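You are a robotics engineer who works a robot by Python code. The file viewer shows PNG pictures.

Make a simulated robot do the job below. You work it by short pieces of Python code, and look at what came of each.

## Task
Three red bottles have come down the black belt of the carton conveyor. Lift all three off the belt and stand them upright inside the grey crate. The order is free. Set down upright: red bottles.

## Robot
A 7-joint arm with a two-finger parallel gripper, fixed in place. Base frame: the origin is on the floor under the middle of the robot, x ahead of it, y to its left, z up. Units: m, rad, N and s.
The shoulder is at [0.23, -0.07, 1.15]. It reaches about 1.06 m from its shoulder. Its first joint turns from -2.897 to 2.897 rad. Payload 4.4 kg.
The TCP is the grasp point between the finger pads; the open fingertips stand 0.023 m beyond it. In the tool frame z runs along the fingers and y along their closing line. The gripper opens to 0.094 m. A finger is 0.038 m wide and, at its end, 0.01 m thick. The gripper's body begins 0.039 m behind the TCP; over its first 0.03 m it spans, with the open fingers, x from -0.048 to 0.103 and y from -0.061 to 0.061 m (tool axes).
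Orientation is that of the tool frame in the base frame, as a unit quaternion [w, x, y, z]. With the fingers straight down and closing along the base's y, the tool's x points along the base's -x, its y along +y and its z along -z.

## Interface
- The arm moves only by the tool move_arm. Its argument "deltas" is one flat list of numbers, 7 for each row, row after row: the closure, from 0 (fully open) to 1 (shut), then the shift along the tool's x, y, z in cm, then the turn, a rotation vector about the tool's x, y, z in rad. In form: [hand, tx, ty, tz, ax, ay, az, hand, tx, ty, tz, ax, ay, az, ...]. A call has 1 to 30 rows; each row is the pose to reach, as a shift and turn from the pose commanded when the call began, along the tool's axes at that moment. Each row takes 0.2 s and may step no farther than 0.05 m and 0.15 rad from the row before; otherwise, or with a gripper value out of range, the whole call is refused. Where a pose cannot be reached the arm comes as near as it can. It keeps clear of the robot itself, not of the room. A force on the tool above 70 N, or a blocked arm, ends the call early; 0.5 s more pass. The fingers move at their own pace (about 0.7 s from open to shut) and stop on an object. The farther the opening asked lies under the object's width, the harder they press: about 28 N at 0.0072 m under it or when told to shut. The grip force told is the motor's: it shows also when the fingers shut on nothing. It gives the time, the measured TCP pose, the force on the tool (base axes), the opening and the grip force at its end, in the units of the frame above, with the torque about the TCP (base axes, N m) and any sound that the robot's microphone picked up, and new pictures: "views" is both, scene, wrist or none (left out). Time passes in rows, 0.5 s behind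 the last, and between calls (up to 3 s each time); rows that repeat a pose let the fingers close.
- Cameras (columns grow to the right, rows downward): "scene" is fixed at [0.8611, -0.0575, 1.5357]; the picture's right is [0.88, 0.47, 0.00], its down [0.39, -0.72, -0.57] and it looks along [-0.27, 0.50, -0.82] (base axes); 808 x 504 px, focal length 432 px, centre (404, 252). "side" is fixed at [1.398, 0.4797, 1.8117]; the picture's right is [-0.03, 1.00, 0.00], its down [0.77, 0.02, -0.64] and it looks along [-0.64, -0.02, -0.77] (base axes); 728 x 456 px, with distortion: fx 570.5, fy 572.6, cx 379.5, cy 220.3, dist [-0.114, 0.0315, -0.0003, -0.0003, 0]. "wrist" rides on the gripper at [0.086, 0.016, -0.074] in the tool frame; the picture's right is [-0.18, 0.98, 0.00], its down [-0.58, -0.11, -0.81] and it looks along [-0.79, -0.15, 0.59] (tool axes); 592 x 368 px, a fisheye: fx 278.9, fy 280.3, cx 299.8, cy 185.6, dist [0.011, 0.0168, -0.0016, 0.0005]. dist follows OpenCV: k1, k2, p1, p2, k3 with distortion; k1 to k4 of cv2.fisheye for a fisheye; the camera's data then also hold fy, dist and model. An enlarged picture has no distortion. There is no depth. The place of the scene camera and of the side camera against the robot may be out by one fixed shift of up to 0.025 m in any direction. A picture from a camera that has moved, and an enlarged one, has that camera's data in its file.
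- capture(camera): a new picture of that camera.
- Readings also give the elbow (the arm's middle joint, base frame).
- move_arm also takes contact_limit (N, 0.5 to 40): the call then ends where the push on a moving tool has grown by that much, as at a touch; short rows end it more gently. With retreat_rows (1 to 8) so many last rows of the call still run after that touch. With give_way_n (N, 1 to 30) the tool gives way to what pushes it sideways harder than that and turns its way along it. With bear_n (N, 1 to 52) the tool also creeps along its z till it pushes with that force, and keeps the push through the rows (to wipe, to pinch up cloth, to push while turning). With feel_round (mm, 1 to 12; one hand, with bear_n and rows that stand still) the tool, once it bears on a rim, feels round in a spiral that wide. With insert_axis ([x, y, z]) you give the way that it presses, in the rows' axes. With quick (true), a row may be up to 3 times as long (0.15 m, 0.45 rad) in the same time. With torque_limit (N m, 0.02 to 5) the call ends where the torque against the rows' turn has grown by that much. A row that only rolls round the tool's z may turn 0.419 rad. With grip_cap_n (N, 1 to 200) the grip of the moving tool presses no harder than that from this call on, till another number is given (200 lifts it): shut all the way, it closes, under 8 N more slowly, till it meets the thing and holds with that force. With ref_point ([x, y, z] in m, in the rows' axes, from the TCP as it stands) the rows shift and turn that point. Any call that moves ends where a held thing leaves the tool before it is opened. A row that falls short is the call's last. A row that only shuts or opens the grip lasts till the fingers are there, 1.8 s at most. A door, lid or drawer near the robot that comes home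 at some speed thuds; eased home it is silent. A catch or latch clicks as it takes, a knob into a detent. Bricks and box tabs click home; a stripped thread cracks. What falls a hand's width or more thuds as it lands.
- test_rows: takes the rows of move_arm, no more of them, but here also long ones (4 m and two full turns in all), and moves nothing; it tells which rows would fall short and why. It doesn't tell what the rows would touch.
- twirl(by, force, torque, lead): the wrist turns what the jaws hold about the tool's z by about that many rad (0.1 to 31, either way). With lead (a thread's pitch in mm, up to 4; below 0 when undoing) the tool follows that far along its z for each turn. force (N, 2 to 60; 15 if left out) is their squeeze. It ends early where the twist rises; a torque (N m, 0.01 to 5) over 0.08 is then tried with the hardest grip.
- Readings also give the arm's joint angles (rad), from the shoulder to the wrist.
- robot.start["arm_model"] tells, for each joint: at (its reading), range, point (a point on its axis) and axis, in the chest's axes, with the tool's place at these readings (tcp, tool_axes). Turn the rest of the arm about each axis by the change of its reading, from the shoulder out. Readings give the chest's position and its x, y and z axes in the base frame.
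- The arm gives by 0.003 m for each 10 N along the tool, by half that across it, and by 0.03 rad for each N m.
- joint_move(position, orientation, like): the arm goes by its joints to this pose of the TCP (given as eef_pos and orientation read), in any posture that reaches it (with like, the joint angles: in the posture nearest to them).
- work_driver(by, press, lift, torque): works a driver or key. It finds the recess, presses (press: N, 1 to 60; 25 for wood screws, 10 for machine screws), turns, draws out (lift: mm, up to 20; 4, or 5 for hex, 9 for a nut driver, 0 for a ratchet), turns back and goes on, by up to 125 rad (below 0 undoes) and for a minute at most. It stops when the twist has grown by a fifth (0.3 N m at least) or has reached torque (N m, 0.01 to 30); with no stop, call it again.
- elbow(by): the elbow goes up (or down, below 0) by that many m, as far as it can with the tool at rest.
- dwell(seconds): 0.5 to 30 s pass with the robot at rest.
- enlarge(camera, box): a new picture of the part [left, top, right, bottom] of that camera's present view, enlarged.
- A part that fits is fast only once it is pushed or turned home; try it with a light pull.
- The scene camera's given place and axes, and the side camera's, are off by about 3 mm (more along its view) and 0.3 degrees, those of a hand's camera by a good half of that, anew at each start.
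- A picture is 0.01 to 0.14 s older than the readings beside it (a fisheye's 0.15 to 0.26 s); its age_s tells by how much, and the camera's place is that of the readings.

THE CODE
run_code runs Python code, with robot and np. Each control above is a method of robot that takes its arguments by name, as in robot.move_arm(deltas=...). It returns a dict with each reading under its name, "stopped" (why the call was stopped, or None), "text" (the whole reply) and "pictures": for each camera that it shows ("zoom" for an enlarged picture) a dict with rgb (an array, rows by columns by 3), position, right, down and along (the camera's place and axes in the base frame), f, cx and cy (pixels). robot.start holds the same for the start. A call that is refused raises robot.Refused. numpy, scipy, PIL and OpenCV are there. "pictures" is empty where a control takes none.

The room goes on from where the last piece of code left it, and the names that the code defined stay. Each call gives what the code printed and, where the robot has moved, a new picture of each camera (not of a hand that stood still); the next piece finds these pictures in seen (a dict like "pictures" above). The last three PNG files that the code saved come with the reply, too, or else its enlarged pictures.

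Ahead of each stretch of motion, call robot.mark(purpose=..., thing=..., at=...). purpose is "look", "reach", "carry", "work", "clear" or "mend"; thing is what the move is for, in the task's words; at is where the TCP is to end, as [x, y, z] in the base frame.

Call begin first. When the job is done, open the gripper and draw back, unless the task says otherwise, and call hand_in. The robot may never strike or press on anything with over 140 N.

Request:
begin()

```text
The code runs in /workdir/runs/start0.
t: 0.0
eef_pos: [0.3313, 0.3801, 0.9588]
orientation: [0.0, 0.0, 1.0, 0.0]
contact_force: [-0.2, 0.1, -0.2]
ft_torque: [-0.01, -0.02, -0.02]
width: 0.0939
grasp_force: 0.1
joint angles: [-1.34, 0.581, 0.01, 2.243, -0.017, 0.318, 1.367]
elbow: [0.2954, 0.2114, 1.5177]
chest position: [0.231, 0.0023, 1.1498]
chest axes: [[1.0, 0.0002, -0.0009], [-0.0002, 1.0, -0.0006], [0.0009, 0.0006, 1.0]]
at 0 s; pictures: scene, wrist, side
```

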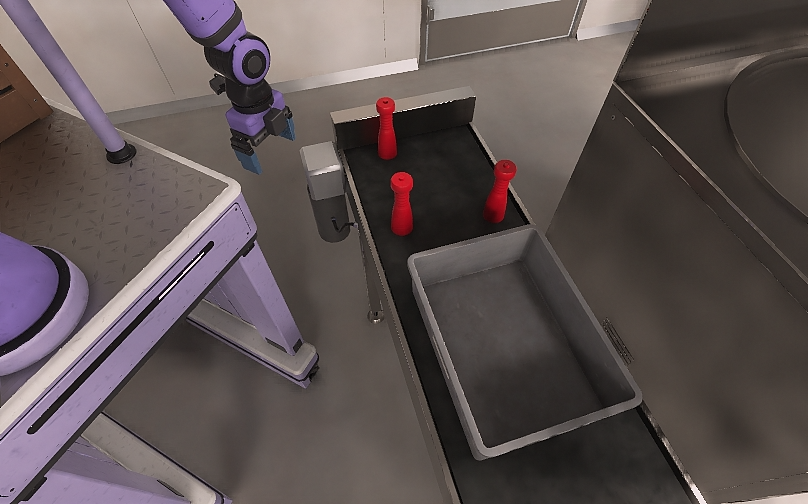

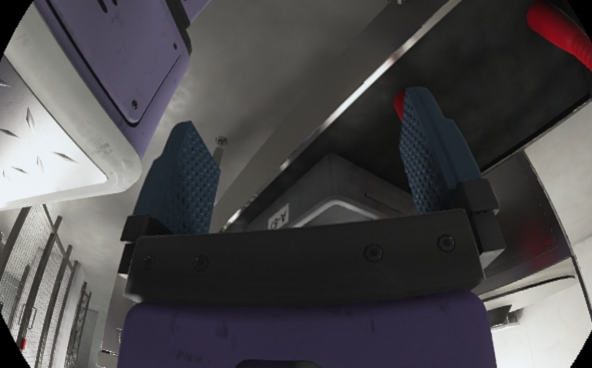

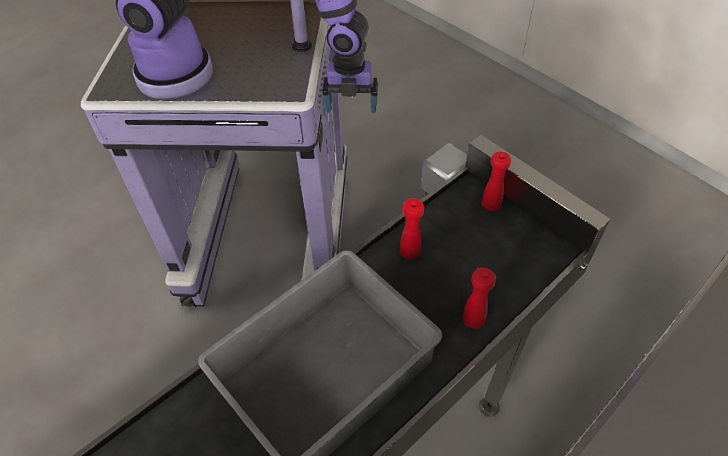

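```python
import pprint
s=robot.start
for k,v in s.items():
    if k not in('pictures',): print(k, v)
for c,p in s['pictures'].items():
    print(c,{k:v for k,v in p.items() if k!='rgb'})
z1=robot.enlarge(camera='scene',box=[350,80,550,250])
z2=robot.enlarge(camera='side',box=[370,135,550,345])
for z in (z1,z2):
    print({k:(v if k!='rgb' else v.shape) for k,v in z['pictures']['zoom'].items()})
```

```text
stopped None
text t: 0.0
eef_pos: [0.3313, 0.3801, 0.9588]
orientation: [0.0, 0.0, 1.0, 0.0]
contact_force: [-0.2, 0.1, -0.2]
ft_torque: [-0.01, -0.02, -0.02]
width: 0.0939
grasp_force: 0.1
joint angles: [-1.34, 0.581, 0.01, 2.243, -0.017, 0.318, 1.367]
elbow: [0.2954, 0.2114, 1.5177]
chest position: [0.231, 0.0023, 1.1498]
chest axes: [[1.0, 0.0002, -0.0009], [-0.0002, 1.0, -0.0006], [0.0009, 0.0006, 1.0]]
t 0.0
eef_pos [0.3313, 0.3801, 0.9588]
orientation [0.0, 0.0, 1.0, 0.0]
contact_force [-0.2, 0.1, -0.2]
ft_torque [-0.01, -0.02, -0.02]
width 0.0939
grasp_force 0.1
joint angles [-1.34, 0.581, 0.01, 2.243, -0.017, 0.318, 1.367]
elbow [0.2954, 0.2114, 1.5177]
chest position [0.231, 0.0023, 1.1498]
chest axes [[1.0, 0.0002, -0.0009], [-0.0002, 1.0, -0.0006], [0.0009, 0.0006, 1.0]]
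arm_model {'at': [-1.34111, 0.58067, 0.00995, 2.24362, -0.0178, 0.31713, 1.36607], 'range': [[-2.86234, 2.86234], [-1.46608, 2.05949], [-2.56563, 2.56563], [0.03491, 2.56563], [-2.86234, 2.86234], [-2.00713, 2.00713], [-3.00197, 3.00197]], 'point': [[-0.0009, -0.0706, -0.1595], [-0.0011, -0.0707, 0.0005], [0.0163, 0.004, 0.1175], [0.0644, 0.2124, 0.3677], [0.0817, 0.2917, 0.2551], [0.0998, 0.3778, -0.0121], [0.0999, 0.3778, -0.0821]], 'axis': [[0.0009, 0.0006, -1.0], [-0.9737, 0.2277, -0.0008], [0.1242, 0.5337, 0.8365], [-0.9756, 0.2196, 0.0047], [0.0643, 0.3061, -0.9498], [-0.9791, 0.2031, -0.0009], [0.0011, 0.0009, -1.0]], 'slides': [False, False, False, False, False, False, False], 'tcp': [0.1, 0.3779, -0.1891], 'tool_axes': [[-1.0, -0.0001, -0.0011], [-0.0001, 1.0, 0.0009], [0.0011, 0.0009, -1.0]]}
scene {'position': array([ 0.8611, -0.0575,  1.5357]), 'right': array([0.8803, 0.4744, 0.    ]), 'down': array([ 0.3899, -0.7236, -0.5696]), 'along': array([-0.2702,  0.5014, -0.8219]), 'f': 432.3, 'cx': 404.0, 'cy': 252.0, 'age_s': 0.05}
wrist {'position': array([0.2457, 0.3962, 1.0343]), 'right': array([ 1.839e-01,  9.830e-01, -6.000e-04]), 'down': array([ 0.5816, -0.1083,  0.8063]), 'along': array([ 0.7924, -0.1487, -0.5916]), 'f': 278.9, 'cx': 299.8, 'cy': 185.6, 'fy': 280.3, 'dist': array([ 0.011 ,  0.0168, -0.0016,  0.0005]), 'model': 'fisheye', 'age_s': 0.226}
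side {'position': array([1.398 , 0.4797, 1.8117]), 'right': array([-0.0311,  0.9995,  0.    ]), 'down': array([ 0.7688,  0.024 , -0.639 ]), 'along': array([-0.6387, -0.0199, -0.7692]), 'f': 570.5, 'cx': 379.5, 'cy': 220.3, 'fy': 572.6, 'dist': array([-0.114 ,  0.0315, -0.0003, -0.0003,  0.    ]), 'model': 'radial', 'age_s': 0.03}
{'position': array([ 0.8611, -0.0575,  1.5357]), 'right': array([0.8803, 0.4744, 0.    ]), 'down': array([ 0.3899, -0.7236, -0.5696]), 'along': array([-0.2702,  0.5014, -0.8219]), 'f': 1281.6, 'cx': 267.6, 'cy': 509.9, 'age_s': 0.05, 'rgb': (504, 808, 3)}
{'position': array([1.398 , 0.4797, 1.8117]), 'right': array([-0.0311,  0.9995,  0.    ]), 'down': array([ 0.7688,  0.024 , -0.639 ]), 'along': array([-0.6387, -0.0199, -0.7692]), 'f': 1217.9, 'cx': 189.2, 'cy': 183.7, 'age_s': 0.03, 'rgb': (453, 728, 3)}
at 0 s; pictures: 002_zoom.png, 003_zoom.png
```

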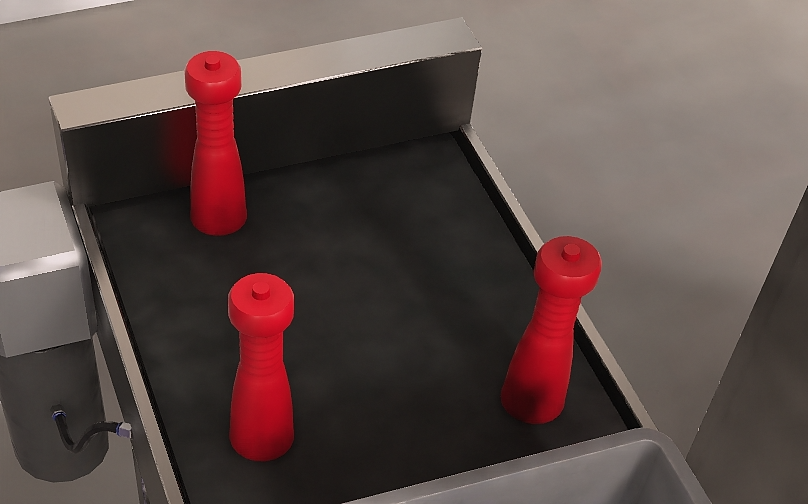

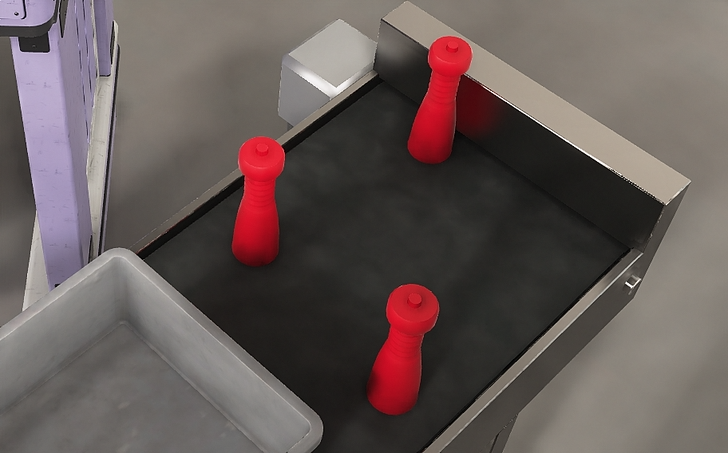

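```python
from PIL import Image
Z={}
Z['sb']=z1['pictures']['zoom'];Z['db']=z2['pictures']['zoom']
Z['sg']=robot.enlarge(camera='scene',box=[200,90,330,180])['pictures']['zoom']
Z['dg']=robot.enlarge(camera='side',box=[295,50,410,125])['pictures']['zoom']
for k in('sg','dg'): print({a:b for a,b in Z[k].items() if a!='rgb'},Z[k]['rgb'].shape)
```

```text
{'position': array([ 0.8611, -0.0575,  1.5357]), 'right': array([0.8803, 0.4744, 0.    ]), 'down': array([ 0.3899, -0.7236, -0.5696]), 'along': array([-0.2702,  0.5014, -0.8219]), 'f': 2420.9, 'cx': 1182.4, 'cy': 907.2, 'age_s': 0.05} (504, 808, 3)
{'position': array([1.398 , 0.4797, 1.8117]), 'right': array([-0.0311,  0.9995,  0.    ]), 'down': array([ 0.7688,  0.024 , -0.639 ]), 'along': array([-0.6387, -0.0199, -0.7692]), 'f': 3379.8, 'cx': 525.9, 'cy': 1017.7, 'age_s': 0.03} (453, 728, 3)
at 0 s; pictures: 004_zoom.png, 005_zoom.png
```

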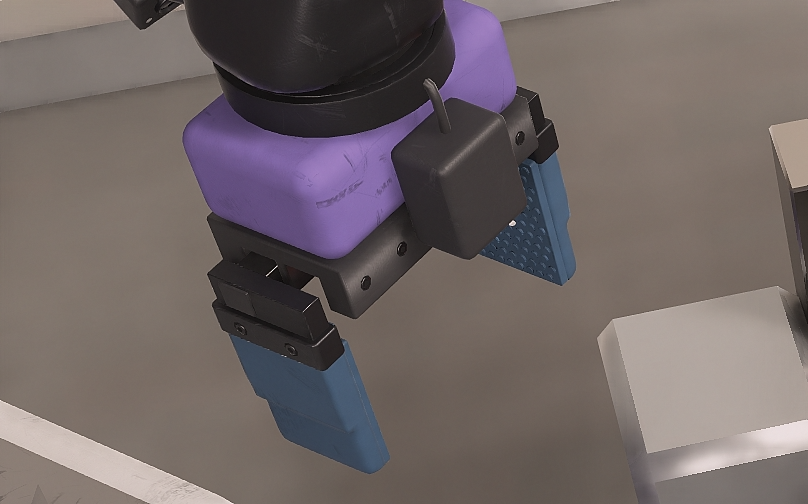

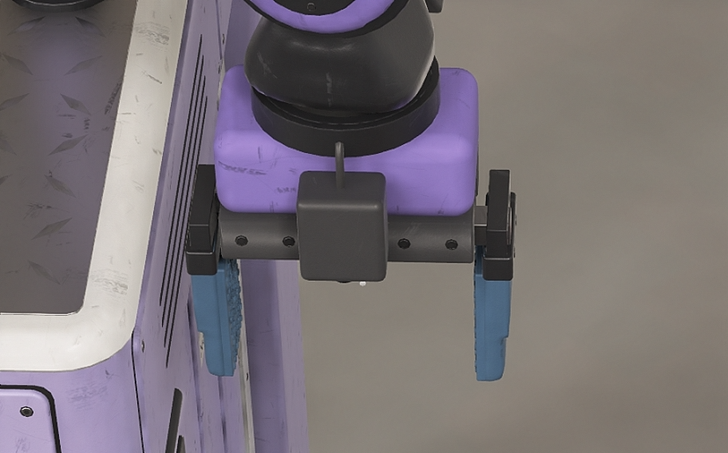

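```python
import cv2
from scipy.spatial.transform import Rotation as Rot
def proj(c,P,sh=np.zeros(3)):
    d=np.atleast_2d(P)-(c['position']+sh)
    x=d@c['right'];y=d@c['down'];z=d@c['along']
    x=x/z;y=y/z
    m=c.get('model')
    if m=='radial':
        k1,k2,p1,p2,k3=c['dist'];r2=x*x+y*y
        f=1+k1*r2+k2*r2**2+k3*r2**3
        x,y=x*f+2*p1*x*y+p2*(r2+2*x*x),y*f+p1*(r2+2*y*y)+2*p2*x*y
    elif m=='fisheye':
        k=c['dist'];r=np.hypot(x,y);t=np.arctan2(r*np.abs(z),z);td=t*(1+k[0]*t**2+k[1]*t**4+k[2]*t**6+k[3]*t**8)
        x,y=x*td/r*np.sign(z),y*td/r*np.sign(z)
    return np.stack([c['cx']+c['f']*x,c['cy']+c.get('fy',c['f'])*y],1)
def ray(c,uv):
    u,v=uv
    K=np.array([[c['f'],0,c['cx']],[0,c.get('fy',c['f']),c['cy']],[0,0,1.]])
    m=c.get('model')
    p=np.array([[[u,v]]],float)
    if m=='radial': x,y=cv2.undistortPoints(p,K,np.array(c['dist']))[0,0]
    elif m=='fisheye': x,y=cv2.fisheye.undistortPoints(p,K,np.array(c['dist']))[0,0]
    else: x,y=(u-c['cx'])/c['f'],(v-c['cy'])/c['f']
    d=x*c['right']+y*c['down']+c['along'];return d/np.linalg.norm(d)
def tri(obs):
    A=np.zeros((3,3));b=np.zeros(3);L=[]
    for c,uv,sh in obs:
        d=ray(c,uv);M=np.eye(3)-np.outer(d,d);A+=M;b+=M@(c['position']+sh);L.append((M,c['position']+sh))
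    P=np.linalg.solve(A,b)
    return P,[float(np.linalg.norm(M@(P-o))) for M,o in L]
def draw(c,pts,name,sh=np.zeros(3),sc=1):
    im=np.ascontiguousarray(c['rgb']).copy()
    if sc!=1: im=cv2.resize(im,None,fx=sc,fy=sc,interpolation=cv2.INTER_CUBIC)
    for u,v in proj(c,pts,sh): 
        if np.isfinite(u) and abs(u)<1e4 and abs(v)<1e4: cv2.circle(im,(int(round(u*sc)),int(round(v*sc))),2,(0,255,0),-1)
    Image.fromarray(im).save(name)
tcp=np.array(s['eef_pos'])
pts=[tcp+[x,y,-0.023] for x in(-.019,.019) for y in(-.057,-.047,.047,.057)]+[tcp]
pts=np.array(pts)
draw(Z['sg'],pts,'a.png');draw(Z['dg'],pts,'b.png');draw(s['pictures']['wrist'],pts,'c.png',sc=2)
print(proj(Z['sg'],pts),proj(Z['dg'],pts))
z0=np.zeros(3)
for a,b in [((212,60),(452,43)),((260,289),(262,148)),((571,249),(414,298))]:
    print(tri([(Z['sb'],a,z0),(Z['db'],b,z0)]))
```

```text
[[302.24030309 477.59228087]
 [321.22985449 459.24092482]
 [489.20596657 296.91010529]
 [506.02798245 280.65343885]
 [389.77479071 515.86598956]
 [408.46936802 497.0547009 ]
 [573.71449872 330.77793516]
 [590.25098045 314.1382152 ]
 [433.64918391 344.11784838]] [[223.12423381 330.1835298 ]
 [247.73626352 330.67571146]
 [479.43929115 335.30921716]
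 [504.12583969 335.80288902]
 [214.69734691 391.14258751]
 [239.75198358 391.65265885]
 [475.62824324 396.45471294]
 [500.76010994 396.96635656]
 [358.40105757 317.51583493]]
(array([0.37466992, 0.7490282 , 0.84872247]), [0.004645032846944847, 0.004645032846944874])
(array([0.53948001, 0.53181818, 0.84662292]), [0.0046451403018641455, 0.004645140301864198])
(array([0.72848235, 0.67591161, 0.85029244]), [0.005364787929937224, 0.005364787929937291])
at 0 s; pictures: a.png, b.png, c.png
```

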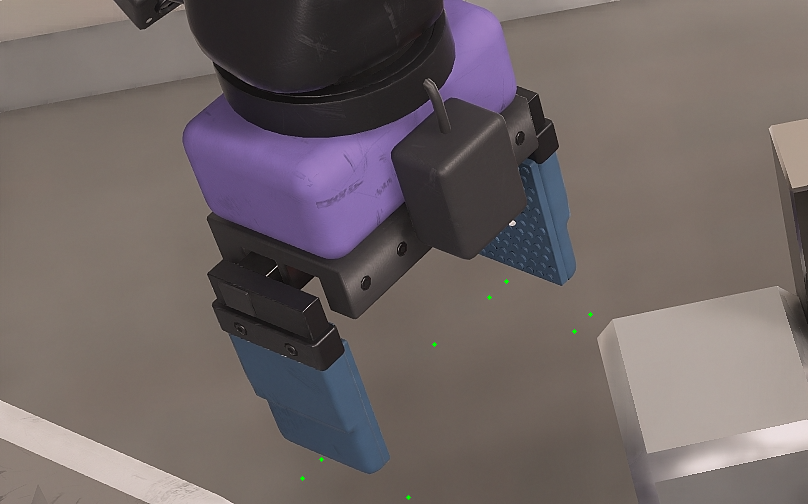

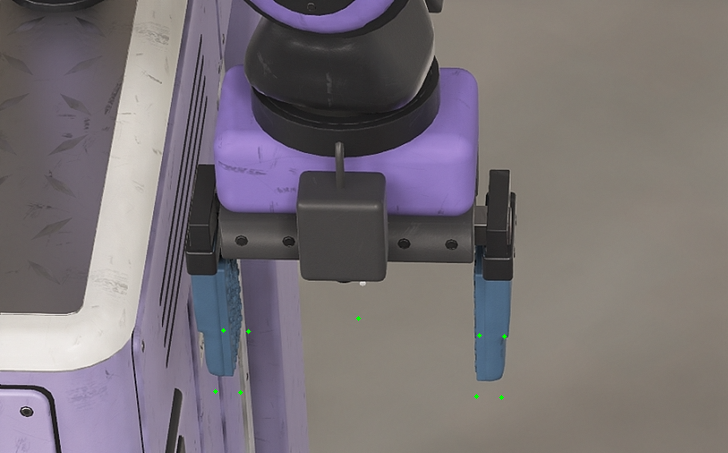

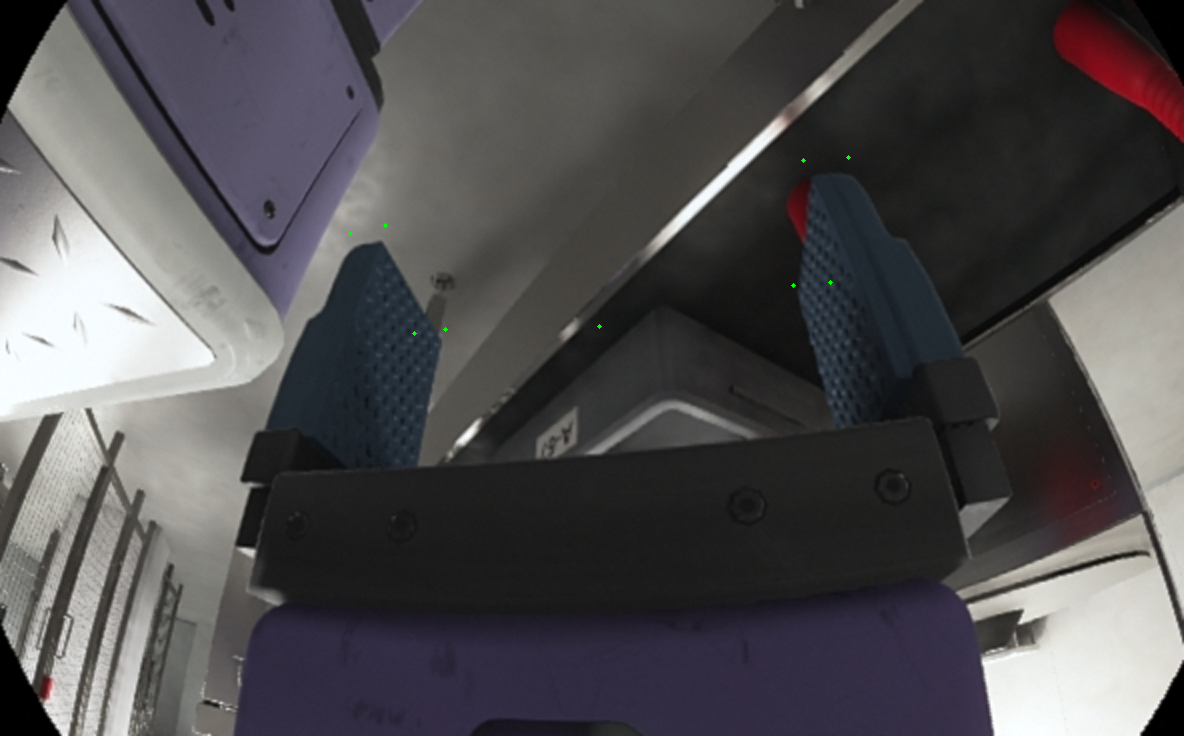

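```python
Z['sc']=robot.enlarge(camera='scene',box=[385,210,665,470])['pictures']['zoom']
Z['dc']=robot.enlarge(camera='side',box=[170,240,470,456])['pictures']['zoom']
Z['w1']=robot.enlarge(camera='wrist',box=[480,0,592,80])['pictures']['zoom']
```

```text
at 0 s; pictures: 006_zoom.png, 007_zoom.png, 008_zoom.png
```

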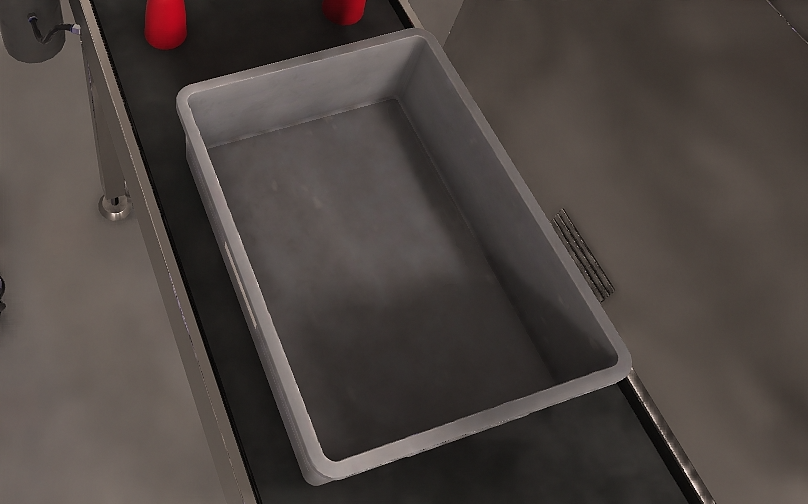

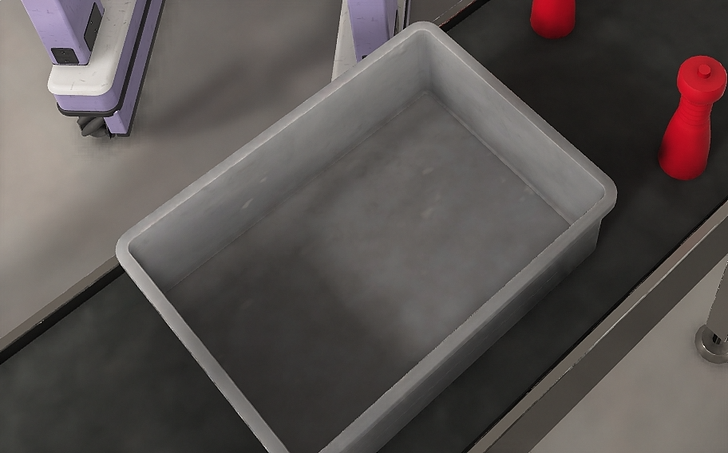

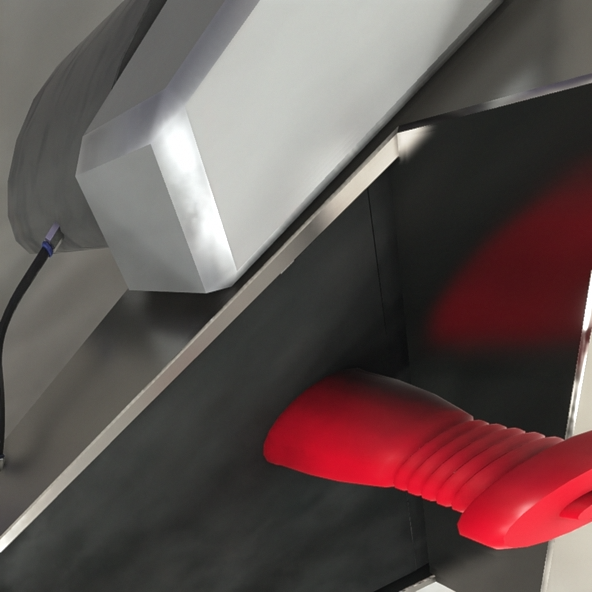

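```python
print({a:b for a,b in Z['w1'].items() if a!='rgb'})
bx={'sA':('scene',[346,88,426,172]),'sB':('scene',[362,162,442,246]),'sC':('scene',[460,150,540,234]),
'dA':('side',[456,143,536,219]),'dB':('side',[372,191,452,267]),'dC':('side',[440,260,520,336])}
for k,(c,b) in bx.items():
    Z[k]=robot.enlarge(camera=c,box=b)['pictures']['zoom']
    print(k,Z[k]['f'],Z[k]['rgb'].shape)
Image.fromarray(np.hstack([Z[k]['rgb'][:,254:554] for k in('sA','sB','sC')])).save('a.png')
Image.fromarray(np.hstack([Z[k]['rgb'][:,214:514] for k in('dA','dB','dC')])).save('b.png')
```

```text
{'position': array([0.2457, 0.3962, 1.0343]), 'right': array([ 1.839e-01,  9.830e-01, -6.000e-04]), 'down': array([ 0.5816, -0.1083,  0.8063]), 'along': array([ 0.7924, -0.1487, -0.5916]), 'f': 351.4, 'cx': -161.7, 'cy': 753.4, 'age_s': 0.226}
sA 2593.8 (504, 808, 3)
sB 2593.8 (504, 808, 3)
sC 2593.8 (504, 808, 3)
dA 3379.8 (453, 728, 3)
dB 3407.6 (453, 728, 3)
dC 3356.3 (453, 728, 3)
at 0 s; pictures: a.png, b.png
```

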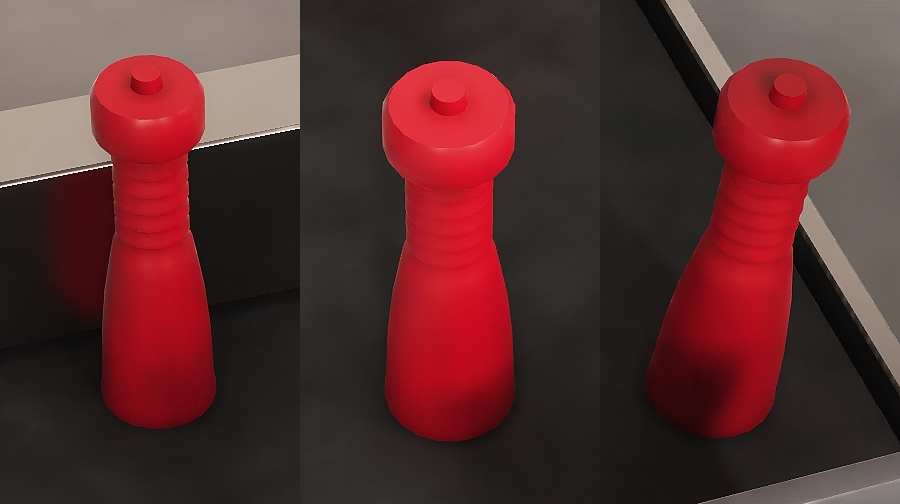

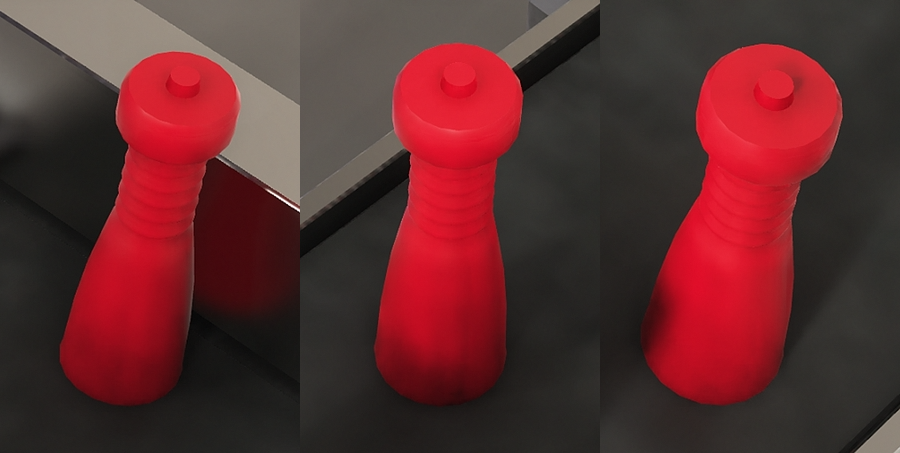

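```python
from scipy.optimize import least_squares
def contour(c,n=70,border=3):
    im=c['rgb'].astype(float);R,G,B=im[...,0],im[...,1],im[...,2]
    m=((R>2.2*G+10)&(R>48)).astype(np.uint8)
    cs,_=cv2.findContours(m,cv2.RETR_EXTERNAL,cv2.CHAIN_APPROX_NONE)
    k=max(cs,key=cv2.contourArea)[:,0]
    k=k[(k[:,0]>border)&(k[:,0]<im.shape[1]-border)&(k[:,1]>border)&(k[:,1]<im.shape[0]-border)]
    return k[np.linspace(0,len(k)-1,n).astype(int)]
CT={k:contour(Z[k],90) for k in bx}
# drop reflections
k=CT['sA'];CT['sA']=k[~((k[:,0]<254+118)&(k[:,1]>160)&(k[:,1]<350))]
k=CT['dA'];CT['dA']=k[~((k[:,0]>214+188)&(k[:,1]>150)&(k[:,1]<335))]
W0=s['pictures']['wrist']
CT['w1']=np.array([(263,452),(270,428),(290,404),(320,381),(350,369),(270,462),(310,474),(350,483),(390,487),(458,521),(465,539),(500,549),(540,543)])
def rays(c,uvs): return np.array([ray(c,u) for u in uvs])
RAY={k:rays(Z[k],CT[k]) for k in CT}
cam_of=lambda k:{'s':0,'d':1,'w':2}[k[0]]
POS=[Z['sb']['position'],Z['db']['position'],W0['position']]
Z['w0']=W0
free=[[('sb',(49,96)),('db',(407,1))],[('sb',(62,129)),('db',(381,19))],[('sb',(482,48)),('db',(665,204))],[('sb',(463,18)),('db',(691,181))],
[('sb',(72,205)),('db',(374,70)),('w1',(398,127))]]
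nub={'A':[('sA',(400,73)),('dA',(399,75))],'B':[('sB',(402,91)),('dB',(373,75))],'C':[('sC',(444,86)),('dC',(390,84))]}
kn=np.array([0,.04,.1,.25,.4,.52,.6,.76,.80,.84,.92,.955,.9551,1.0])
def unpack(p):
    return dict(sh=p[0:3],ds=p[3:12].reshape(3,3),rv=p[12:21].reshape(3,3),xy=p[21:27].reshape(3,2),zb=p[27],H=p[28],r=np.r_[p[29:41],.006,.006],g=p[41:48],F=p[48:].reshape(-1,3))
def res(p,shared=True):
    q=unpack(p);out=[]
    O=[POS[0]+q['sh']+q['ds'][0],POS[1]+q['sh']+q['ds'][1],POS[2]+q['ds'][2]]
    Rm=[Rot.from_rotvec(r).as_matrix() for r in q['rv']]
    def pr(k,uv,P,sig):
        i=cam_of(k);d=Rm[i]@ray(Z[k],uv);e=P-O[i];out.extend((e-d*(d@e))/sig)
    sg=.003 if shared else .015
    out.extend(q['sh']/.015);out.extend((q['ds']/np.array([[sg],[sg],[.0018]])).ravel());out.extend((q['rv']/np.array([[.005],[.005],[.003]])).ravel())
    for F,o in zip(q['F'],free):
        for k,uv in o: pr(k,uv,F,.0015)
    zz=np.unique(np.r_[np.linspace(0,1,100),kn]);rr=np.interp(zz,kn,q['r']);zz=q['zb']+zz*q['H']
    for j,b in enumerate('ABC'):
        for k,uv in nub[b]: pr(k,uv,np.r_[q['xy'][j],q['zb']+q['H']],.0005)
        for k in ['s'+b,'d'+b]+(['w1'] if b=='A' else []):
            i=cam_of(k);D=RAY[k]@Rm[i].T;t=(zz[None]-O[i][2])/D[:,2:3]
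            dd=np.hypot(O[i][0]+t*D[:,0:1]-q['xy'][j,0],O[i][1]+t*D[:,1:2]-q['xy'][j,1])-rr
            out.extend(dd.min(1)/.0015)
    xs,zs,y1,y2,xf,zf,_=q['g'];out.append(_)
    for y,a,b,w in [(-y1,(365.5,283),(241.5,240.5),(296,524)),(-y2,(402.5,248),(289,241),(402,525)),(y2,None,(404,243),(746,506)),(y1,(520,138),(452,244),(893,486))]:
        if a: pr('sg',a,tcp+[xs,y,zs],.0005)
        pr('dg',b,tcp+[xs,y,zs],.0005);pr('w0',(w[0]/2,w[1]/2),tcp+[-xs,y,zs],.0005)
    pr('sg',(562,286),tcp+[xf,.047,zf],.001);pr('dg',(477,380),tcp+[xf,.047,zf],.001);pr('w0',(400,145),tcp+[xf,.047,zf],.001);pr('w0',(406,88),tcp+[-xf,.047,zf],.001)
    pr('sg',(389,460),tcp+[xf,-.047,zf],.001);pr('dg',(234,376),tcp+[xf,-.047,zf],.001);pr('w0',(220.5,169),tcp+[xf,-.047,zf],.001);pr('w0',(191,121),tcp+[-xf,-.047,zf],.001)
    out.append((zf+.023)/.0007)
    return np.array(out)
F0=[tri([(Z[k],uv,z0) for k,uv in o])[0] for o in free]
p0=np.r_[np.zeros(21),.375,.749,.5395,.532,.728,.676,.69,.155,[.022,.024,.024,.022,.019,.015,.015,.015,.015,.021,.021,.019],.02,.045,.04,.022,.015,-.023,0,np.ravel(F0)]
np.set_printoptions(precision=4,suppress=True,linewidth=160)
SOL={}
for shared in(True,False):
    r=least_squares(res,p0,args=(shared,),loss='soft_l1',x_scale=.005,max_nfev=60)
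    q=unpack(r.x);SOL[shared]=q;print(shared,r.cost)
    for k,v in q.items():print(k,v)
```

```text
True 104.56806606938864
sh [-0.016   0.0013 -0.0265]
ds [[ 0.0022  0.0023 -0.0012]
 [-0.0032 -0.0022  0.0006]
 [-0.0004 -0.0005 -0.0031]]
rv [[-0.0008 -0.0014 -0.0097]
 [-0.001   0.0019 -0.0003]
 [ 0.0014  0.0013  0.0018]]
xy [[0.3761 0.7421]
 [0.5364 0.5277]
 [0.722  0.67  ]]
zb 0.6642065770987804
H 0.1723028407706432
r [0.0266 0.0261 0.0257 0.0243 0.0207 0.0167 0.0162 0.0162 0.014  0.0232 0.0241 0.0224 0.006  0.006 ]
g [ 0.0264  0.0487  0.0391  0.0213  0.0177 -0.0227 -0.    ]
F [[0.2184 0.715  0.7615]
 [0.2557 0.6795 0.764 ]
 [0.5396 0.965  0.7624]
 [0.5052 1.0011 0.7615]
 [0.2524 0.6812 0.6727]]
False 101.3677727920094
sh [-0.0191  0.0025 -0.0293]
ds [[-0.0009  0.0081 -0.0066]
 [-0.0158 -0.0049 -0.0084]
 [ 0.0001 -0.0007 -0.0039]]
rv [[-0.001  -0.0008 -0.0083]
 [-0.0003  0.0014  0.0002]
 [ 0.0011  0.0009  0.0012]]
xy [[0.3753 0.7369]
 [0.5335 0.5258]
 [0.7162 0.6661]]
zb 0.6684131377880347
H 0.16984034813528126
r [ 0.0262  0.0258  0.0254  0.0239  0.0204  0.0165  0.0159  0.016  -0.0628  0.0229  0.0237  0.0221  0.006   0.006 ]
g [ 0.0266  0.0482  0.0385  0.021   0.0176 -0.0227  0.    ]
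F [[0.2198 0.7102 0.7641]
 [0.2566 0.6753 0.7666]
 [0.5359 0.9569 0.765 ]
 [0.502  0.9925 0.7641]
 [0.2532 0.6771 0.6766]]
at 0 s; pictures: none, as the robot has not moved
```

```python
q=SOL[True]
def fix(c,i,q):
    R=Rot.from_rotvec(q['rv'][i]).as_matrix();d=dict(c)
    d['position']=c['position']+(q['sh'] if i<2 else 0)+q['ds'][i]
    for k in('right','down','along'): d[k]=R@c[k]
    return d
sc=fix(Z['sc'],0,q);dc=fix(Z['dc'],1,q)
def onz(c,uv,z):
    d=ray(c,uv);return c['position']+d*(z-c['position'][2])/d[2]
print('rim inner')
for a,b in [((189,97),(423,29)),((423,37),(605,192)),((330,461),(128,247))]:
    print(tri([(sc,a,z0),(dc,b,z0)]))
zr=tri([(sc,(189,97),z0),(dc,(423,29),z0)])[0][2]
print('4th',onz(sc,(618,361),zr))
print('floor corner',tri([(sc,(396,97),z0),(dc,(573,225),z0)]))
for z in(.665,.67,.675): print(z,onz(sc,(396,97),z),onz(sc,(207,148),z),onz(dc,(428,89),z),onz(dc,(570,222),z))
print('marks',tri([(sc,(334,122),z0),(dc,(528,190),z0)]),tri([(sc,(317,203),z0),(dc,(428,212),z0)]),tri([(sc,(277,186),z0),(dc,(427,171),z0)]))
r=least_squares(res,p0,args=(True,),loss='soft_l1',x_scale=.005,max_nfev=60)
print(r.fun[-58:-1].reshape(-1,3))
```

```text
rim inner
(array([0.6408, 0.3829, 0.7815]), [0.0004099551406870901, 0.0004099551406873706])
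(array([0.8315, 0.5721, 0.7822]), [0.0005923417359561096, 0.0005923417359561424])
(array([0.9007, 0.1233, 0.7795]), [1.8681691233049596e-05, 1.8681691233057304e-05])
4th [1.0896 0.3121 0.7815]
floor corner (array([0.828 , 0.5445, 0.7013]), [0.0026521895125821158, 0.002652189512582168])
0.665 [0.8292 0.5691 0.665 ] [0.6588 0.399  0.665 ] [0.6403 0.3835 0.665 ] [0.8036 0.5451 0.665 ]
0.67 [0.8294 0.5654 0.67  ] [0.6599 0.3964 0.67  ] [0.6436 0.384  0.67  ] [0.8062 0.5448 0.67  ]
0.675 [0.8295 0.5617 0.675 ] [0.661  0.3937 0.675 ] [0.6469 0.3844 0.675 ] [0.8087 0.5445 0.675 ]
marks (array([0.7743, 0.4983, 0.6728]), [0.0031265711492925487, 0.0031265711492926666]) (array([0.7975, 0.3933, 0.6655]), [0.0008693316833897292, 0.0008693316833894703]) (array([0.7504, 0.3895, 0.6698]), [0.0006045555194983857, 0.0006045555194984215])
[[ 0.1035  0.0736 -0.0432]
 [-0.1855  0.053   0.2339]
 [ 0.0896 -0.0004  0.225 ]
 [ 0.0041 -0.3086 -0.2587]
 [-0.0417  0.3334  0.0033]
 [-0.0241 -0.1545  0.1781]
 [ 0.0336  0.0086 -0.045 ]
 [-0.0758 -0.1424 -0.2263]
 [-0.004   0.0617  0.0622]
 [-0.0167 -0.0107  0.0227]
 [-0.0916  0.0759 -0.156 ]
 [-0.5368 -0.8178 -0.2221]
 [ 0.1372 -0.1415 -0.1578]
 [ 0.6394 -0.8094  0.417 ]
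 [ 0.1412 -0.73   -0.1458]
 [-0.0298  0.4396  0.3229]
 [-0.0675  0.4423  0.0058]
 [-0.0296  0.4946 -0.3616]
 [ 0.0108  0.8055 -0.5319]]
at 0 s; pictures: none, as the robot has not moved
```

```python
from scipy.spatial.transform import Slerp
def q2R(o): return Rot.from_quat([o[1],o[2],o[3],o[0]])
RD=q2R([0,0,1,0])
def ori(yaw,lean=0): return Rot.from_euler('z',yaw,degrees=True)*Rot.from_euler('y',-lean,degrees=True)*RD
CMD={'p':np.array(s['eef_pos']),'R':RD}
def rows(poses):
    out=[]
    for h,p,R in poses:
        out+= [float(h)]+list(100*CMD['R'].inv().apply(np.array(p)-CMD['p']))+list((CMD['R'].inv()*R).as_rotvec())
    return [float(x) for x in out]
cc=np.array([.865,.3475]);U=np.array([.7071,-.7071]);V=np.array([.7071,.7071])
spot=[cc+.10*U-.01*V,cc-.01*V,cc-.10*U-.01*V];print(spot)
A,B,C=q['xy']
print(ori(50,20).apply([0,0,1]))
def T(l):
    print(robot.test_rows(deltas=rows([(0,p,R) for p,R in l]))['text'])
T([([*B,.9],ori(25)),([*B,.815],ori(25)),([*B,.98],ori(25)),([*spot[0],.98],ori(25)),([*spot[0],.815],ori(25))])
T([([*A,.9],ori(60)),([*A,.81],ori(60)),([*A,.98],ori(60)),([*spot[1],.98],ori(30)),([*spot[1],.815],ori(30))])
for l in(0,10,15,20):
    print(l);T([([*C,.9],ori(56,l)),([*C,.81],ori(56,l)),([*C,.98],ori(56,l)),([*spot[2],.98],ori(45,l)),([*spot[2],.815],ori(45,l))])
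```

```text
[array([0.9286, 0.2697]), array([0.8579, 0.3404]), array([0.7872, 0.4111])]
[ 0.2198  0.262  -0.9397]
every row is in reach
every row is in reach
0
would fall short: row 1, 2, 3 (row 1: the arm is stretched; short by 0.006 m and 0.017 rad; another posture of the arm reaches the last pose)
10
every row is in reach
15
every row is in reach
20
every row is in reach
at 0 s; pictures: scene, wrist, side
```

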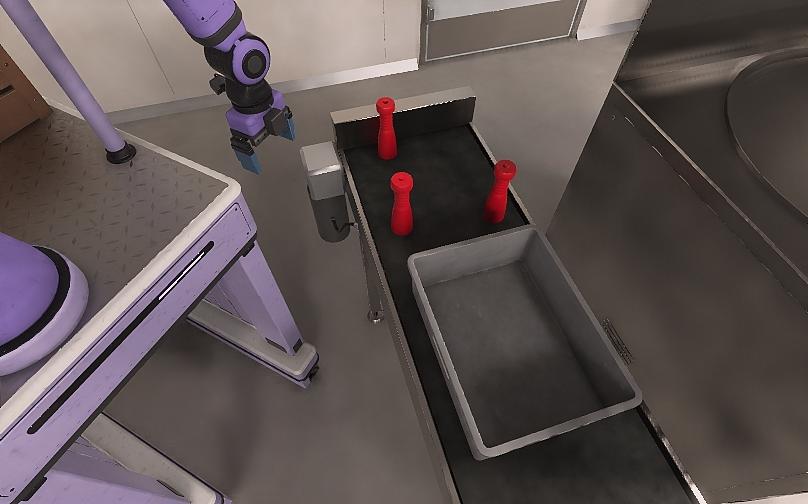

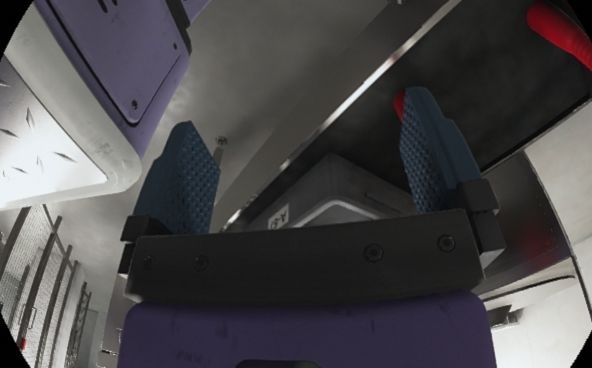

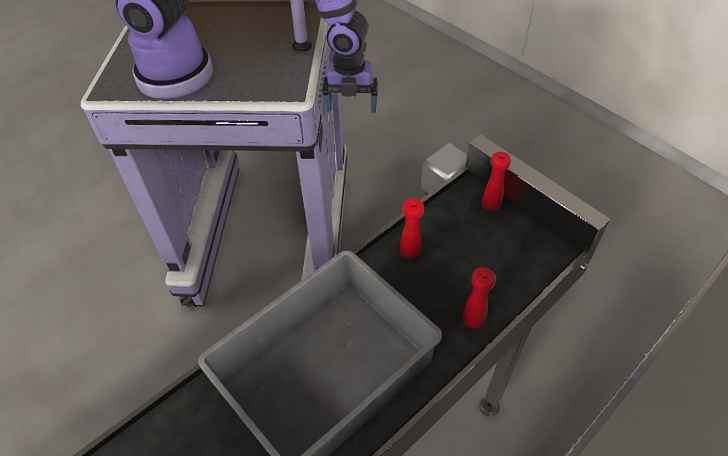

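```python
def fillet(P,rad):
    P=[np.array(p,float) for p in P];out=[P[0]]
    for i in range(1,len(P)-1):
        a,b,c=P[i-1],P[i],P[i+1];la,lc=np.linalg.norm(a-b),np.linalg.norm(c-b)
        ri,ro=rad[i-1] if isinstance(rad,list) else (rad,rad)
        p0=b+(a-b)/la*min(ri,la*(1 if i==1 else .5));p2=b+(c-b)/lc*min(ro,lc*(1 if i==len(P)-2 else .5))
        for t in np.linspace(0,1,20): out.append((1-t)**2*p0+2*t*(1-t)*b+t*t*p2)
    out.append(P[-1]);return np.array(out)
def plan(way,R1,h0,h1=None,rad=.06,step=.042,turn=(0,1),ramp=3):
    h1=h0 if h1 is None else h1
    Pn=fillet([CMD['p']]+list(way),rad);S=np.r_[0,np.cumsum(np.linalg.norm(np.diff(Pn,axis=0),axis=1))];L=S[-1]
    sl=Slerp([0,1],Rot.concatenate([CMD['R'],R1]))
    for n in range(2,31):
        i=np.arange(n);w=np.minimum(1,np.minimum(i+.7,n-i-.4)/ramp);u=np.cumsum(w)/w.sum()
        if L/w.sum()>step: continue
        t=np.clip((u-turn[0])/(turn[1]-turn[0]),0,1);t=t*t*(3-2*t)
        if np.diff(np.r_[0,t]).max()*(CMD['R'].inv()*R1).magnitude()>.135: continue
        return [(h0+(h1-h0)*tt,np.array([np.interp(uu*L,S,Pn[:,k]) for k in range(3)]),sl(min(tt,1.))) for uu,tt in zip(u,t)]
    raise Exception('too long')
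def go(poses,**kw):
    global last
    r=robot.move_arm(deltas=rows(poses),**kw);last=r
    if r['stopped']: CMD['p']=np.array(r['eef_pos']);CMD['R']=q2R(r['orientation'])
    else: CMD['p']=np.array(poses[-1][1],float);CMD['R']=poses[-1][2]
    print({k:r[k] for k in r if k not in('text','pictures','chest axes','chest position','elbow')})
    print('   err',np.array(r['eef_pos'])-CMD['p'],(q2R(r['orientation'])*CMD['R'].inv()).as_rotvec())
    return r
print('cart corner',tri([(fix(s['pictures']['scene'],0,q),(240,187),z0),(fix(s['pictures']['side'],1,q),(319,108),z0)]))
robot.mark(purpose='reach',thing='red bottle',at=[float(B[0]),float(B[1]),.815])
r=go(plan([[B[0]-.03,B[1]-.02,.95],[*B,.895]],ori(25),0,rad=[(.1,.05)]))
def snap(tag,P,hw=(60,55)):
    for k,cn,i,h in(('s','scene',0,hw[0]),('d','side',1,hw[1])):
        u,v=proj(fix(s['pictures'][cn],i,q),np.array(P))[0]
        Z[k+tag]=robot.enlarge(camera=cn,box=[int(u-h),int(v-h),int(u+h),int(v+h)])['pictures']['zoom']
    Z['w'+tag]=robot.capture(camera='wrist')['pictures']['wrist']
def bpts(xy,zb,H=None):
    H=H or q['H'];a=np.linspace(0,2*np.pi,24,endpoint=False)
    return np.array([[xy[0]+r*np.cos(t),xy[1]+r*np.sin(t),zb+z*H] for r,z in((.026,0),(.0215,.955)) for t in a]+[[*xy,zb+H]])
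def gpts(r):
    w=r['width']/2
    return np.array(r['eef_pos'])+q2R(r['orientation']).apply([[x,y,.0227] for x in(-.0177,.0177) for y in(-w,w)]+[[-.0264,y,-.0487] for y in(-.0391,-.0213,.0213,.0391)])
def over(tag,P):
    draw(fix(Z['s'+tag],0,q),P,'a.png');draw(fix(Z['d'+tag],1,q),P,'b.png');draw(Z['w'+tag],P,'c.png',sc=2)
snap('2',[*B,.85],(85,70));R2=r
over('2',np.vstack([bpts(B,q['zb']),gpts(r)]))
```

```text
cart corner (array([0.3132, 0.2996, 0.914 ]), [0.003510324023680397, 0.003510324023680435])
{'stopped': None, 't': 2.5, 'eef_pos': [0.5368, 0.5269, 0.8949], 'orientation': [-0.001, -0.217, 0.976, -0.002], 'contact_force': [0.2, -0.6, 0.3], 'ft_torque': [0.02, 0.01, 0.05], 'width': 0.0939, 'grasp_force': 0.1, 'joint angles': [-1.009, 0.946, 0.129, 1.597, -0.188, 0.613, 0.805], "joints allow a turn about the tool's z of": [3.142, -4.363]}
   err [ 0.0004 -0.0008 -0.0001] [-0.0043  0.0011  0.0012]
at 2 s; pictures: scene, wrist, side, a.png, b.png, c.png
```

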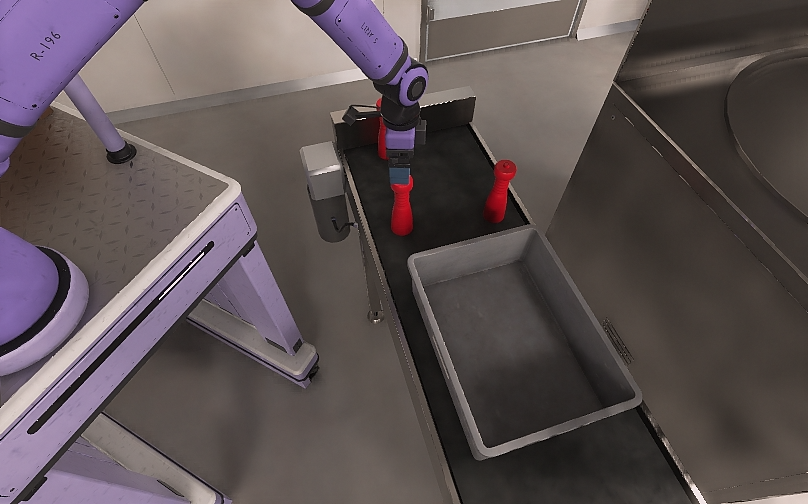

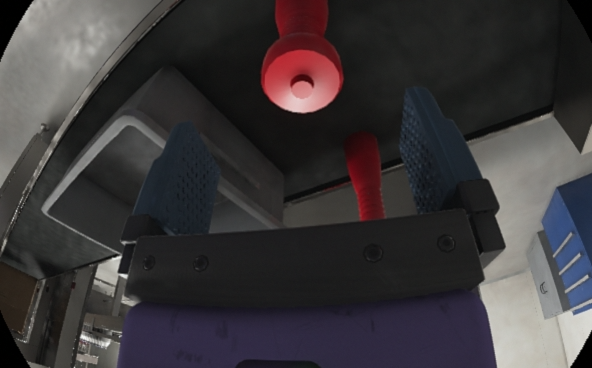

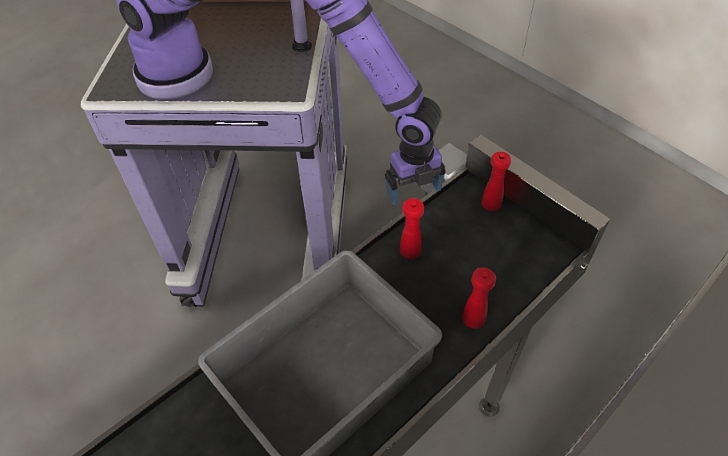

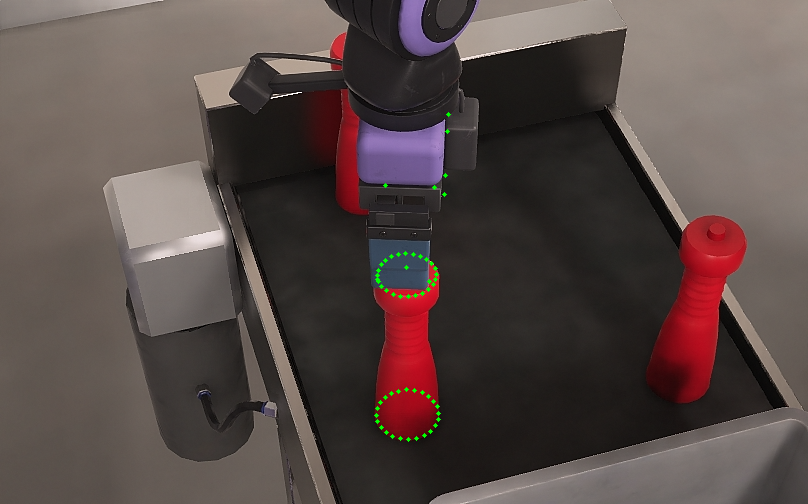

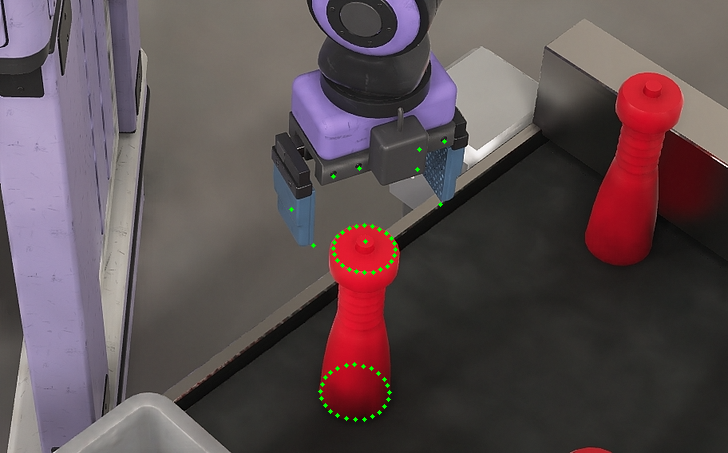

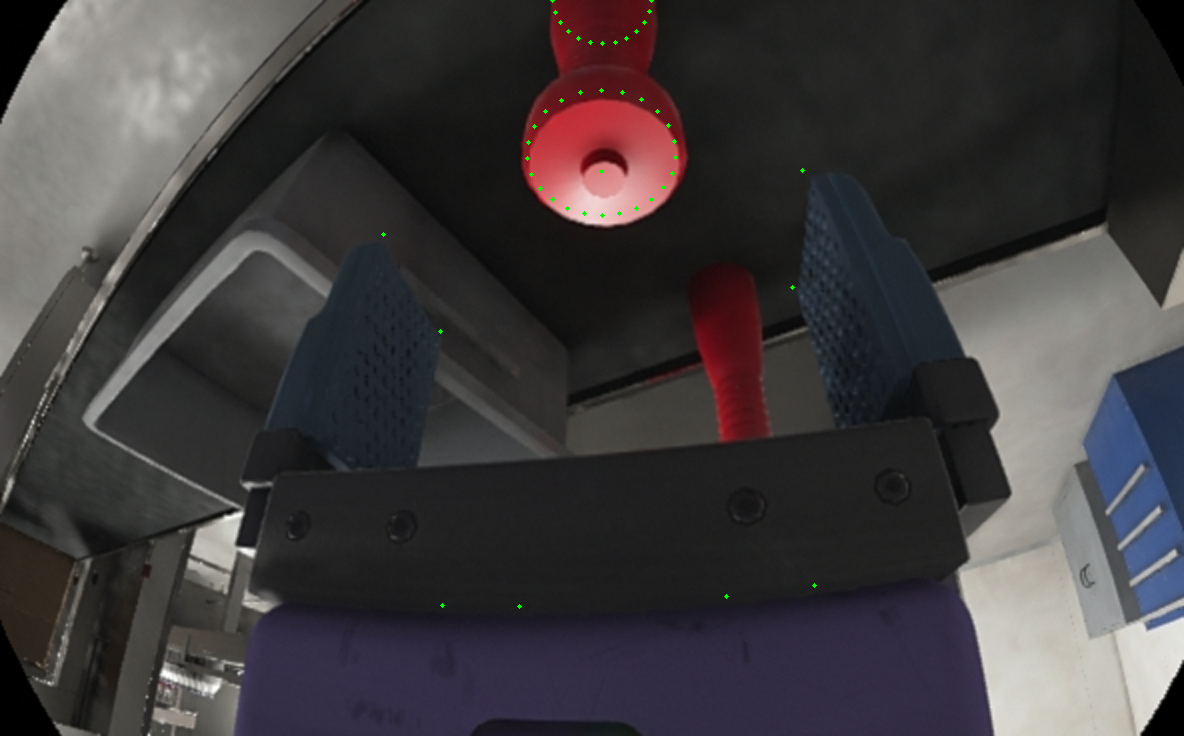

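```python
def fixw(c,r,q):
    D=q2R(r['orientation'])*RD.inv();R=Rot.from_rotvec(D.apply(q['rv'][2])).as_matrix();d=dict(c)
    d['position']=c['position']+D.apply(q['ds'][2])
    for k in('right','down','along'): d[k]=R@c[k]
    return d
silB=np.array([(522,158),(687,158),(604,227),(545,205),(665,204),(550,20),(657,20)])/2
silC=np.array([(690,285),(757,290),(722,263),(700,345),(763,345),(719,420),(768,415)])/2
def res2(p):
    out=list(res(p));q=unpack(p)
    def pr(c,uv,P,sig):
        d=ray(c,uv);e=P-c['position'];out.extend((e-d*(d@e))/sig)
    tl=lambda v:np.array(R2['eef_pos'])+q2R(R2['orientation']).apply(v)
    xs,zs,y1,y2,xf,zf,_=q['g']
    cs,cd,cw=fix(Z['s2'],0,q),fix(Z['d2'],1,q),fixw(Z['w2'],R2,q)
    pr(cs,(400.5,288.5),tl([0,-.056,-zf]),.0007)
    for y,uv in((-y1,(334,176.5)),(-y2,(360,167)),(y1,(444,141.5))): pr(cd,uv,tl([-xs,y,-zs]),.0007)
    pr(cw,(302,89.5),np.r_[q['xy'][1],q['zb']+q['H']],.0005)
    zz=np.unique(np.r_[np.linspace(0,1,100),kn]);rr=np.interp(zz,kn,q['r']);zz=q['zb']+zz*q['H']
    for j,sil in((1,silB),(2,silC)):
        D=rays(cw,sil);O=cw['position'];t=(zz[None]-O[2])/D[:,2:3]
        out.extend((np.hypot(O[0]+t*D[:,0:1]-q['xy'][j,0],O[1]+t*D[:,1:2]-q['xy'][j,1])-rr).min(1)/.001)
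    return np.array(out)
rr_=least_squares(res2,p0,loss='soft_l1',x_scale=.005,max_nfev=60);q=unpack(rr_.x);print(rr_.cost)
for k,v in q.items():print(k,v)
A,B,C=q['xy']
a=np.linspace(0,2*np.pi,40)
ring=np.array([[B[0]+r*np.cos(t),B[1]+r*np.sin(t),q['zb']+q['H']-dz] for r,dz in((.024,.014),(.024,.03)) for t in a])
draw(fix(Z['sB'],0,q),ring,'a.png',sc=2)
```

```text
111.81411601697789
sh [-0.0153  0.0033 -0.0258]
ds [[ 0.0026  0.0019 -0.0016]
 [-0.004  -0.0017  0.0009]
 [-0.001  -0.0005 -0.003 ]]
rv [[-0.002  -0.0016 -0.0079]
 [-0.0015  0.0009  0.0017]
 [-0.0002  0.0009  0.0001]]
xy [[0.3761 0.742 ]
 [0.5366 0.528 ]
 [0.722  0.6708]]
zb 0.6633455072209099
H 0.17259295897224314
r [0.0266 0.0263 0.0258 0.0243 0.0207 0.0168 0.0162 0.0162 0.0174 0.0232 0.0241 0.0225 0.006  0.006 ]
g [ 0.0272  0.0488  0.039   0.0212  0.0182 -0.0227  0.    ]
F [[0.2184 0.7147 0.7608]
 [0.2558 0.6793 0.7634]
 [0.5389 0.9657 0.7614]
 [0.5045 1.0017 0.7604]
 [0.2525 0.6809 0.672 ]]
at 2 s; pictures: a.png
```

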